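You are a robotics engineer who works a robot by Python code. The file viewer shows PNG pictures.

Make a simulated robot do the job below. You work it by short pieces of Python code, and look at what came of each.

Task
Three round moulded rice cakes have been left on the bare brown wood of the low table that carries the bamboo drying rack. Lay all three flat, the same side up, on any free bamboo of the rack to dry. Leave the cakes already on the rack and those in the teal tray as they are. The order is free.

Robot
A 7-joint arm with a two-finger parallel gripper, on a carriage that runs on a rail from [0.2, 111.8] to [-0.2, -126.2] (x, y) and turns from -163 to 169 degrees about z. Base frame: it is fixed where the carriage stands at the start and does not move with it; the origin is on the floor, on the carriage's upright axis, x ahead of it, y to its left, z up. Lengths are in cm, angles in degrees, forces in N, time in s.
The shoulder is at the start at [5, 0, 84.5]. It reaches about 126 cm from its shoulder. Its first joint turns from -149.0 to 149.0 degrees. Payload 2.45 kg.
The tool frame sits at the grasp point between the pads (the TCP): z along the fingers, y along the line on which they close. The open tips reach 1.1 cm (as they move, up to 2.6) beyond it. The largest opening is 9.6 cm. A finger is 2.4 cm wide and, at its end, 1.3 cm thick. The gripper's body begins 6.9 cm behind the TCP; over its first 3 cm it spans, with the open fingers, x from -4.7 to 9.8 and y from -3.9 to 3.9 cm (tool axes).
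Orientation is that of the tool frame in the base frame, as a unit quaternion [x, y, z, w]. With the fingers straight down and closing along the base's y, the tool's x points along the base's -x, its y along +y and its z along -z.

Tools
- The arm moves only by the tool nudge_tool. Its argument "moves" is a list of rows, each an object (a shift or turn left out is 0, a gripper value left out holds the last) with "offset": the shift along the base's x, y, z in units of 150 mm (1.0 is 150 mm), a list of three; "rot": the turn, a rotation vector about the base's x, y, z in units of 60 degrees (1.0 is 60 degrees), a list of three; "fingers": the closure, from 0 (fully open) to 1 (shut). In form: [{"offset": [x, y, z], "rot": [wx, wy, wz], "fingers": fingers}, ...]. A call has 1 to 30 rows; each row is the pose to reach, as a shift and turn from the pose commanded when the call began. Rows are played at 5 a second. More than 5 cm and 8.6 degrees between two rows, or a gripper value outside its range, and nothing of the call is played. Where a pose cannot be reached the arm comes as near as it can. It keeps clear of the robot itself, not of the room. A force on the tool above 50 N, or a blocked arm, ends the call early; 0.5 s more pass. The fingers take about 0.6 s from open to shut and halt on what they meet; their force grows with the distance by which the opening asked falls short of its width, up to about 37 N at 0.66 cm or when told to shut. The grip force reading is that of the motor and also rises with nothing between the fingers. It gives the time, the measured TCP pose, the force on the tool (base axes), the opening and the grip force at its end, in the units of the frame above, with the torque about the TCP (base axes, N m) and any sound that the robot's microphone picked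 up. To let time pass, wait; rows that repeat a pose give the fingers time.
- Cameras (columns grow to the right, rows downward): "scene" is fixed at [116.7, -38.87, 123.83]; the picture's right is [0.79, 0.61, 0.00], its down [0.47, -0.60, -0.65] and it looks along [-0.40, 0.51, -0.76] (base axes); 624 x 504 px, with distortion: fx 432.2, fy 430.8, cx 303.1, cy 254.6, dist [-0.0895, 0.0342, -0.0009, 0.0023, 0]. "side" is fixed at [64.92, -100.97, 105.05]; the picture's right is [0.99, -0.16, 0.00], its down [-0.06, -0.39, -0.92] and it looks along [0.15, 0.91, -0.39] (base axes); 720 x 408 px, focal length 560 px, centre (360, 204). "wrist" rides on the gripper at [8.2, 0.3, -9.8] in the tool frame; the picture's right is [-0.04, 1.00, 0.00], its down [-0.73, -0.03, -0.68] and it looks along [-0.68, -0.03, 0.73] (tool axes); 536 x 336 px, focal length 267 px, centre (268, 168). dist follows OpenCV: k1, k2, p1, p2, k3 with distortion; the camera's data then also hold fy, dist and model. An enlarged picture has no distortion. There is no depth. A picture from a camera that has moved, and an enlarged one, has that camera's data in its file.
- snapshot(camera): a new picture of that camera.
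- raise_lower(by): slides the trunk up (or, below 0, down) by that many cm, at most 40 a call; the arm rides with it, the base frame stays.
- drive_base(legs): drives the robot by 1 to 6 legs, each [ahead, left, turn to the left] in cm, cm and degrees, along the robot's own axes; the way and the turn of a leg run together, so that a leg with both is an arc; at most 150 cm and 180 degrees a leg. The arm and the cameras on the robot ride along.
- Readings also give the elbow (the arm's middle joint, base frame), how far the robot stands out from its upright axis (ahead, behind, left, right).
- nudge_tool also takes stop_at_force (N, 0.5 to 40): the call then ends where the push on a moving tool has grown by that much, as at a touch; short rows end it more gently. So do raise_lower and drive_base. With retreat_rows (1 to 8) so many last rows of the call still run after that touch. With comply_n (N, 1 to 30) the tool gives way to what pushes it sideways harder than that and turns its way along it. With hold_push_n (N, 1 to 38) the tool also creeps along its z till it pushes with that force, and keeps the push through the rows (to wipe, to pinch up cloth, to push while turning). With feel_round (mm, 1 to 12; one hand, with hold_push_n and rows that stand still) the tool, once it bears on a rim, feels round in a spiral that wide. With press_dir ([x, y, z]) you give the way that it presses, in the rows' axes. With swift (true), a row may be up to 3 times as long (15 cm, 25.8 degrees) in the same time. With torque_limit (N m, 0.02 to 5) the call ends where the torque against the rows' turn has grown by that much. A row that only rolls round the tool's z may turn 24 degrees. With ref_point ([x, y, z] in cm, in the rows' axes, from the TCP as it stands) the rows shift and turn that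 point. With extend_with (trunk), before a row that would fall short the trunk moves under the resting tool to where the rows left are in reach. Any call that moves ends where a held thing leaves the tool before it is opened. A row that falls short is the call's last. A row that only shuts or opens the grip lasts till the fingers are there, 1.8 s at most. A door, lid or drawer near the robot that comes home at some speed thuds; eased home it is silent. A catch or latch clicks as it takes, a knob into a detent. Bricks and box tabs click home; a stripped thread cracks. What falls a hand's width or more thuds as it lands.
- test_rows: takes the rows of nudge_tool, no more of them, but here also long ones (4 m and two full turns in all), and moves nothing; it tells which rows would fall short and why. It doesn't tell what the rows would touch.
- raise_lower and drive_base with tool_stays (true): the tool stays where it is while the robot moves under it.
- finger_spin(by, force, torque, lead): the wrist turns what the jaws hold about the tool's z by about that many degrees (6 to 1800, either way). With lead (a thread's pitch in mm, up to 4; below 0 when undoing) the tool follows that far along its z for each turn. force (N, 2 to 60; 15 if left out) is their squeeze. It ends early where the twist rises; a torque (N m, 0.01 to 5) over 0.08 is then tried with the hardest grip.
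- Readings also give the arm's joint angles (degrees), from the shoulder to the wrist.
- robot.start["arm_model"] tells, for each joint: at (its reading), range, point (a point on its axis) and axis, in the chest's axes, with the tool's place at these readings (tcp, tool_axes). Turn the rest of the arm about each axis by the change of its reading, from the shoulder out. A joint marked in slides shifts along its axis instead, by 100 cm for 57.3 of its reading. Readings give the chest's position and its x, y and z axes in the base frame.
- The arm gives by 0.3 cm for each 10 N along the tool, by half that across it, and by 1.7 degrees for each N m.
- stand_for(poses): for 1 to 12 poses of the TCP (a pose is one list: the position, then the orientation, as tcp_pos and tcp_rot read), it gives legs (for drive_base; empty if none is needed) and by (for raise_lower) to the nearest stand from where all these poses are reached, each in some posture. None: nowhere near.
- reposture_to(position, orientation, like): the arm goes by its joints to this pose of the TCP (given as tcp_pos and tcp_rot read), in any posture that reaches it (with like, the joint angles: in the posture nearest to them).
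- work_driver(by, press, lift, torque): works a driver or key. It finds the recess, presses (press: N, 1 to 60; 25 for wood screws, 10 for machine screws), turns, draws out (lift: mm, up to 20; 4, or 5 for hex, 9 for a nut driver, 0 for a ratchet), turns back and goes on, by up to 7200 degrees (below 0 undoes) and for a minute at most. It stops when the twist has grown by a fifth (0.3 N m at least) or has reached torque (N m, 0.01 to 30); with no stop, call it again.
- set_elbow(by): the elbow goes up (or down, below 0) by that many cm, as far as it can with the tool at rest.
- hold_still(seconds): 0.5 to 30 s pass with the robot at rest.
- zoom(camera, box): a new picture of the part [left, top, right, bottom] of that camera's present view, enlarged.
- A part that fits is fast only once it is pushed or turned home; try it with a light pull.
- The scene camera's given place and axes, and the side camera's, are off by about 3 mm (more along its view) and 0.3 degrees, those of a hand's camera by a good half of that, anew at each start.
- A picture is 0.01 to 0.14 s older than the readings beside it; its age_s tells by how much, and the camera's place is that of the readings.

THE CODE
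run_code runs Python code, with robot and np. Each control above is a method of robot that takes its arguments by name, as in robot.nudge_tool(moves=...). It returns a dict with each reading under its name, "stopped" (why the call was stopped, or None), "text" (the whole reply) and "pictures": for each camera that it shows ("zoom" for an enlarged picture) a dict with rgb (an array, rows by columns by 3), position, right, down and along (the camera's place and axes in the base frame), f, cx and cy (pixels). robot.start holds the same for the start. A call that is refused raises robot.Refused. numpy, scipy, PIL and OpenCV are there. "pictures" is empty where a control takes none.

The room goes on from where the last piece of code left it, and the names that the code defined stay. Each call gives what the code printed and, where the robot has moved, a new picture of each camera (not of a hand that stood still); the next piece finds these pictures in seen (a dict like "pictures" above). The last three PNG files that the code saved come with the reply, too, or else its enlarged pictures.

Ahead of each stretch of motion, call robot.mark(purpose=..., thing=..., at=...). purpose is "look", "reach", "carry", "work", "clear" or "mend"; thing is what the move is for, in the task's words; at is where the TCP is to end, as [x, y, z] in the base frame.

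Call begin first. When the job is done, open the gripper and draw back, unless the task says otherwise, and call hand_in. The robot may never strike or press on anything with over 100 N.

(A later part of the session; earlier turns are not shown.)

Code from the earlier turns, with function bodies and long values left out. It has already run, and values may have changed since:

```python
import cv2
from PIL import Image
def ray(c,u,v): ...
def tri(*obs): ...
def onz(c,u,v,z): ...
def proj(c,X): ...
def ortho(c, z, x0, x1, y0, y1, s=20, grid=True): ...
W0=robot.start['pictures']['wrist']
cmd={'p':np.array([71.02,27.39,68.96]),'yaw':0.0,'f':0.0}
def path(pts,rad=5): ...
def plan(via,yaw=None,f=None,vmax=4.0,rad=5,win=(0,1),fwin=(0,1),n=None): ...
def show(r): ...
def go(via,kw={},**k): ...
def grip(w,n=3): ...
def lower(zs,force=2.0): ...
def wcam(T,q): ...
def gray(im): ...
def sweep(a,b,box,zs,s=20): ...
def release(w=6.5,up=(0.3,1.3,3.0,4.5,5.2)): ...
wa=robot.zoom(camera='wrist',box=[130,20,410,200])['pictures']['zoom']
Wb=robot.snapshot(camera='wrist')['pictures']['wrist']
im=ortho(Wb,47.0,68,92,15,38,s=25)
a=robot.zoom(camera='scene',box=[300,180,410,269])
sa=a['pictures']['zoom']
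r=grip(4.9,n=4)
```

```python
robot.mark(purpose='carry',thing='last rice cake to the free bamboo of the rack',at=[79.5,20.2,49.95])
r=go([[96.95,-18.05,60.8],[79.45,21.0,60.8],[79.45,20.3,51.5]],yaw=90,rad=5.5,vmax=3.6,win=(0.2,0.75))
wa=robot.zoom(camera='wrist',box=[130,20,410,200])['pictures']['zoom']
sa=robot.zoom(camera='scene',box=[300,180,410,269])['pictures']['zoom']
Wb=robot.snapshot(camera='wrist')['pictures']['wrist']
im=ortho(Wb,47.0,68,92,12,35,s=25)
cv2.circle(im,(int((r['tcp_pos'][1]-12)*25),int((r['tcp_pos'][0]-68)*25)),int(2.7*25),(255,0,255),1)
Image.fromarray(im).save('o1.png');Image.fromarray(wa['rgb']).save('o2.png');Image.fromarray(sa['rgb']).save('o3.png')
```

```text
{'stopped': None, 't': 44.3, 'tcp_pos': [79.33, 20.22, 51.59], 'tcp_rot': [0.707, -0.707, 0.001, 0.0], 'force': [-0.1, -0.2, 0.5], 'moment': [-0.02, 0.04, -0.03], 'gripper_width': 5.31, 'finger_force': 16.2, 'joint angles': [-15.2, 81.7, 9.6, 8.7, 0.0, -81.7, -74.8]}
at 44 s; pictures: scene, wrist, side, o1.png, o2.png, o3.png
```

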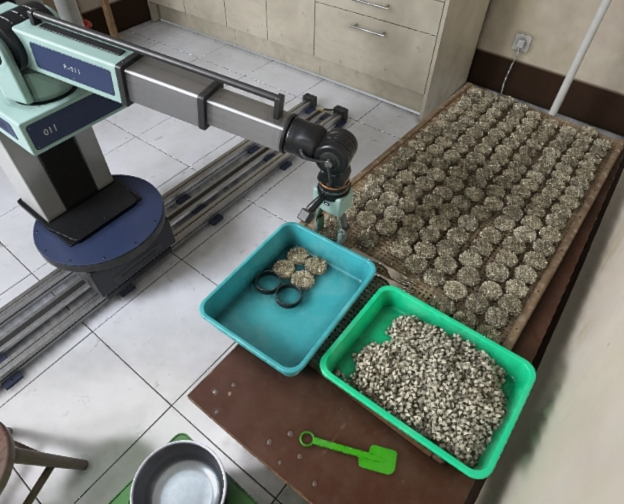

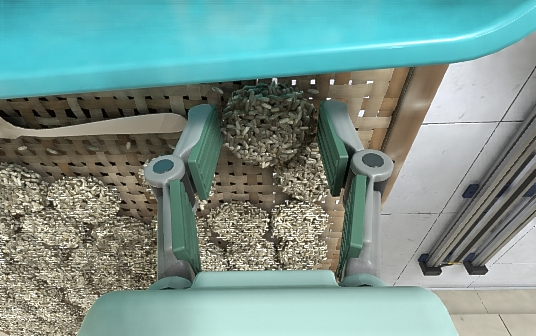

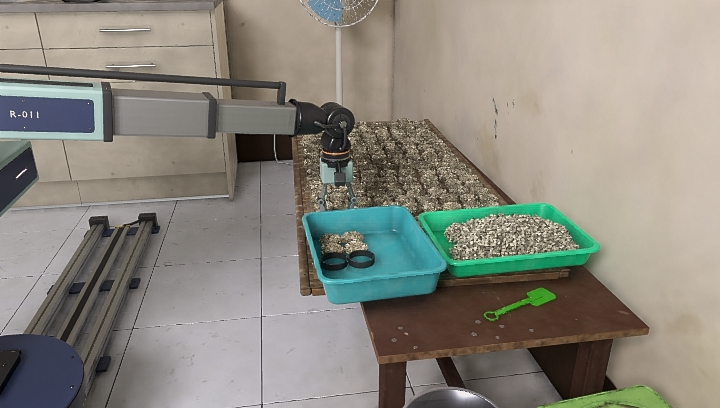

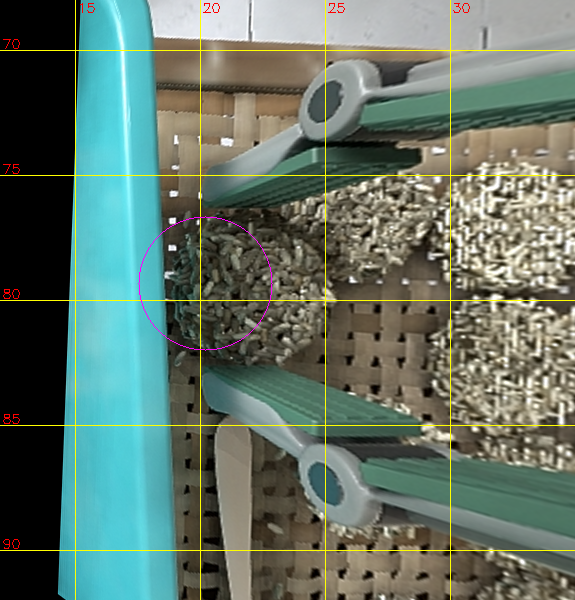

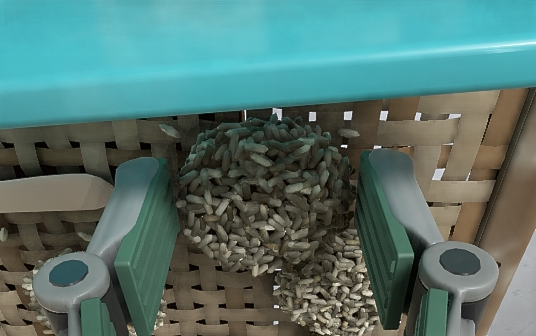

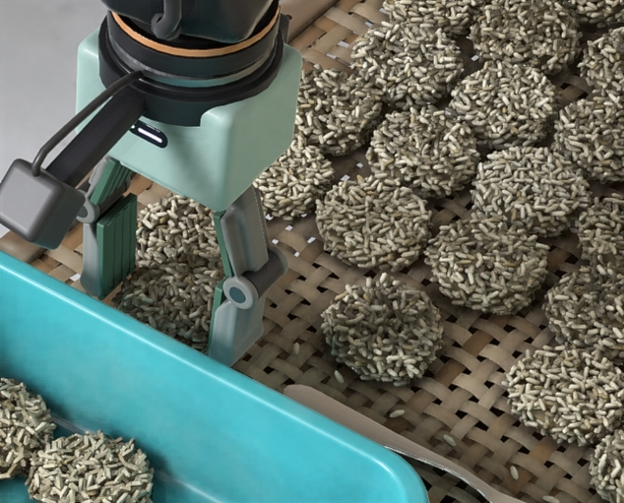

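```python
r=lower([51.0,50.55,50.22,50.0,49.87,49.75,49.63,49.51,49.4],force=2.0)
if r['stopped'] and abs(r['tcp_pos'][2]-49.97)<0.25:
    p=cmd['p'].copy()
    robot.mark(purpose='clear',thing='last rice cake, laid on the rack',at=[float(p[0]-4),float(p[1]+1),68.0])
    f=1-6.4/9.6
    pre=[{'fingers':float((cmd['f']+f)/2)},{'fingers':float(f)},{'fingers':float(f)}]
    cmd['f']=f
    rows,X,yaw,f2=plan([p+[0,0,10],[p[0]-4,p[1]+1,68]],f=0.0,fwin=(0.5,1),vmax=3.0)
    r=robot.nudge_tool(moves=pre+rows);cmd.update(p=X,f=f2);show(r)
a=robot.zoom(camera='scene',box=[300,180,410,269])
b=robot.zoom(camera='scene',box=[180,200,545,490])
c=robot.zoom(camera='wrist',box=[130,0,370,150])
```

```text
{'stopped': "stopped in row 7: the force on the tool changed by as much as was asked; the commanded pose now lies on the row's line, as far along as the tool got", 't': 46.1, 'tcp_pos': [79.5, 20.08, 49.99], 'tcp_rot': [0.707, -0.707, 0.001, 0.0], 'force': [0.3, -0.3, 1.5], 'moment': [0.04, -0.02, -0.01], 'gripper_width': 5.31, 'finger_force': 16.4, 'joint angles': [-15.2, 80.6, 9.7, 8.7, 0.0, -80.5, -74.9]}
{'stopped': None, 't': 50.1, 'tcp_pos': [75.57, 21.21, 68.11], 'tcp_rot': [0.707, -0.707, 0.002, -0.001], 'force': [0.2, 0.3, 0.3], 'moment': [-0.01, -0.01, -0.01], 'gripper_width': 9.5, 'finger_force': 0.1, 'joint angles': [-16.8, 94.0, 8.4, 7.5, -0.1, -93.7, -73.3]}
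at 50 s; pictures: scene, wrist, side, 073_zoom.png, 074_zoom.png, 075_zoom.png
```

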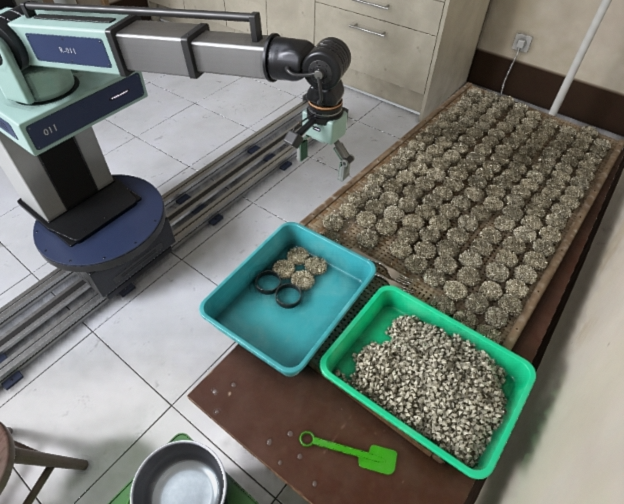

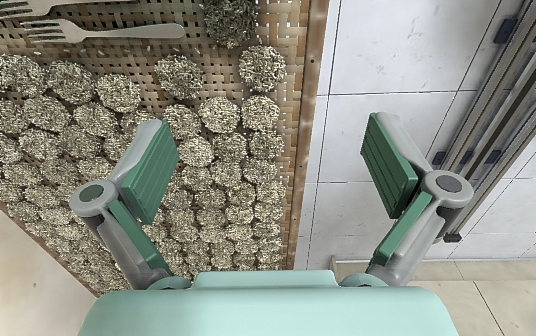

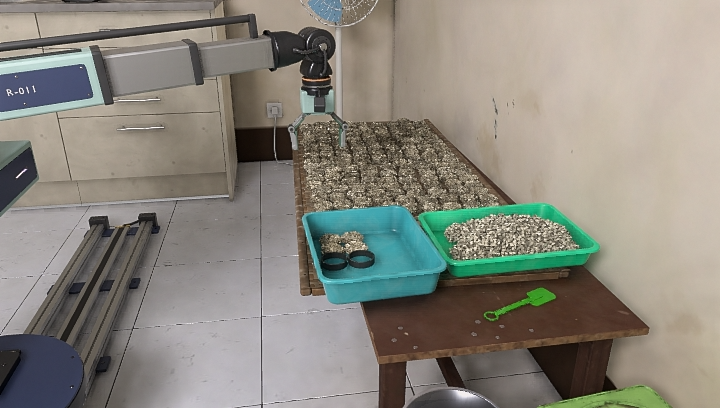

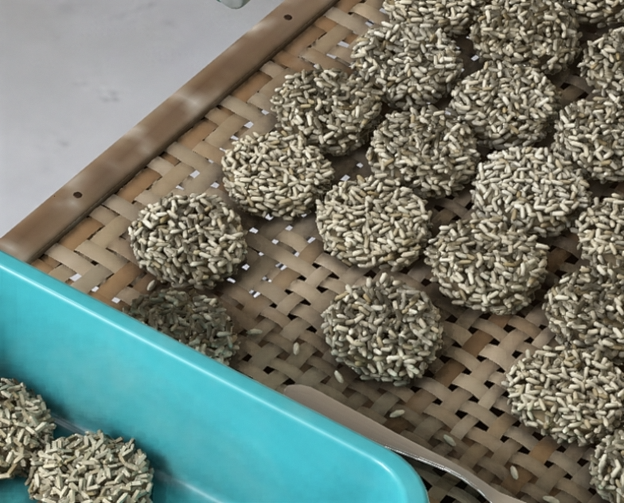

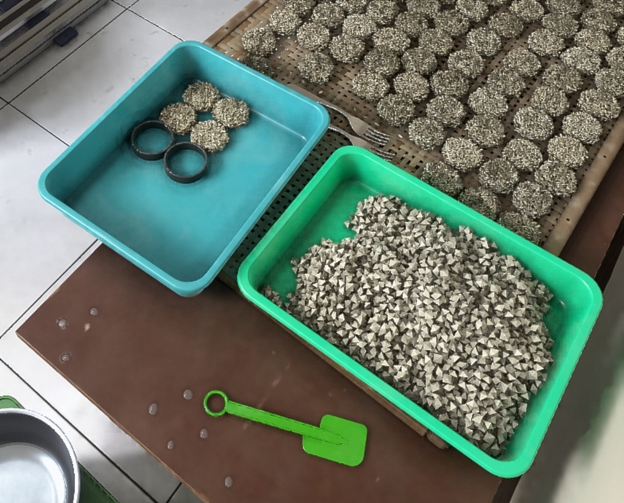

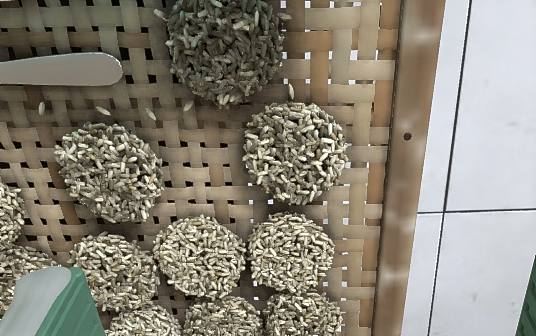

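Request:
hand_in()

```text
Handed in.
```

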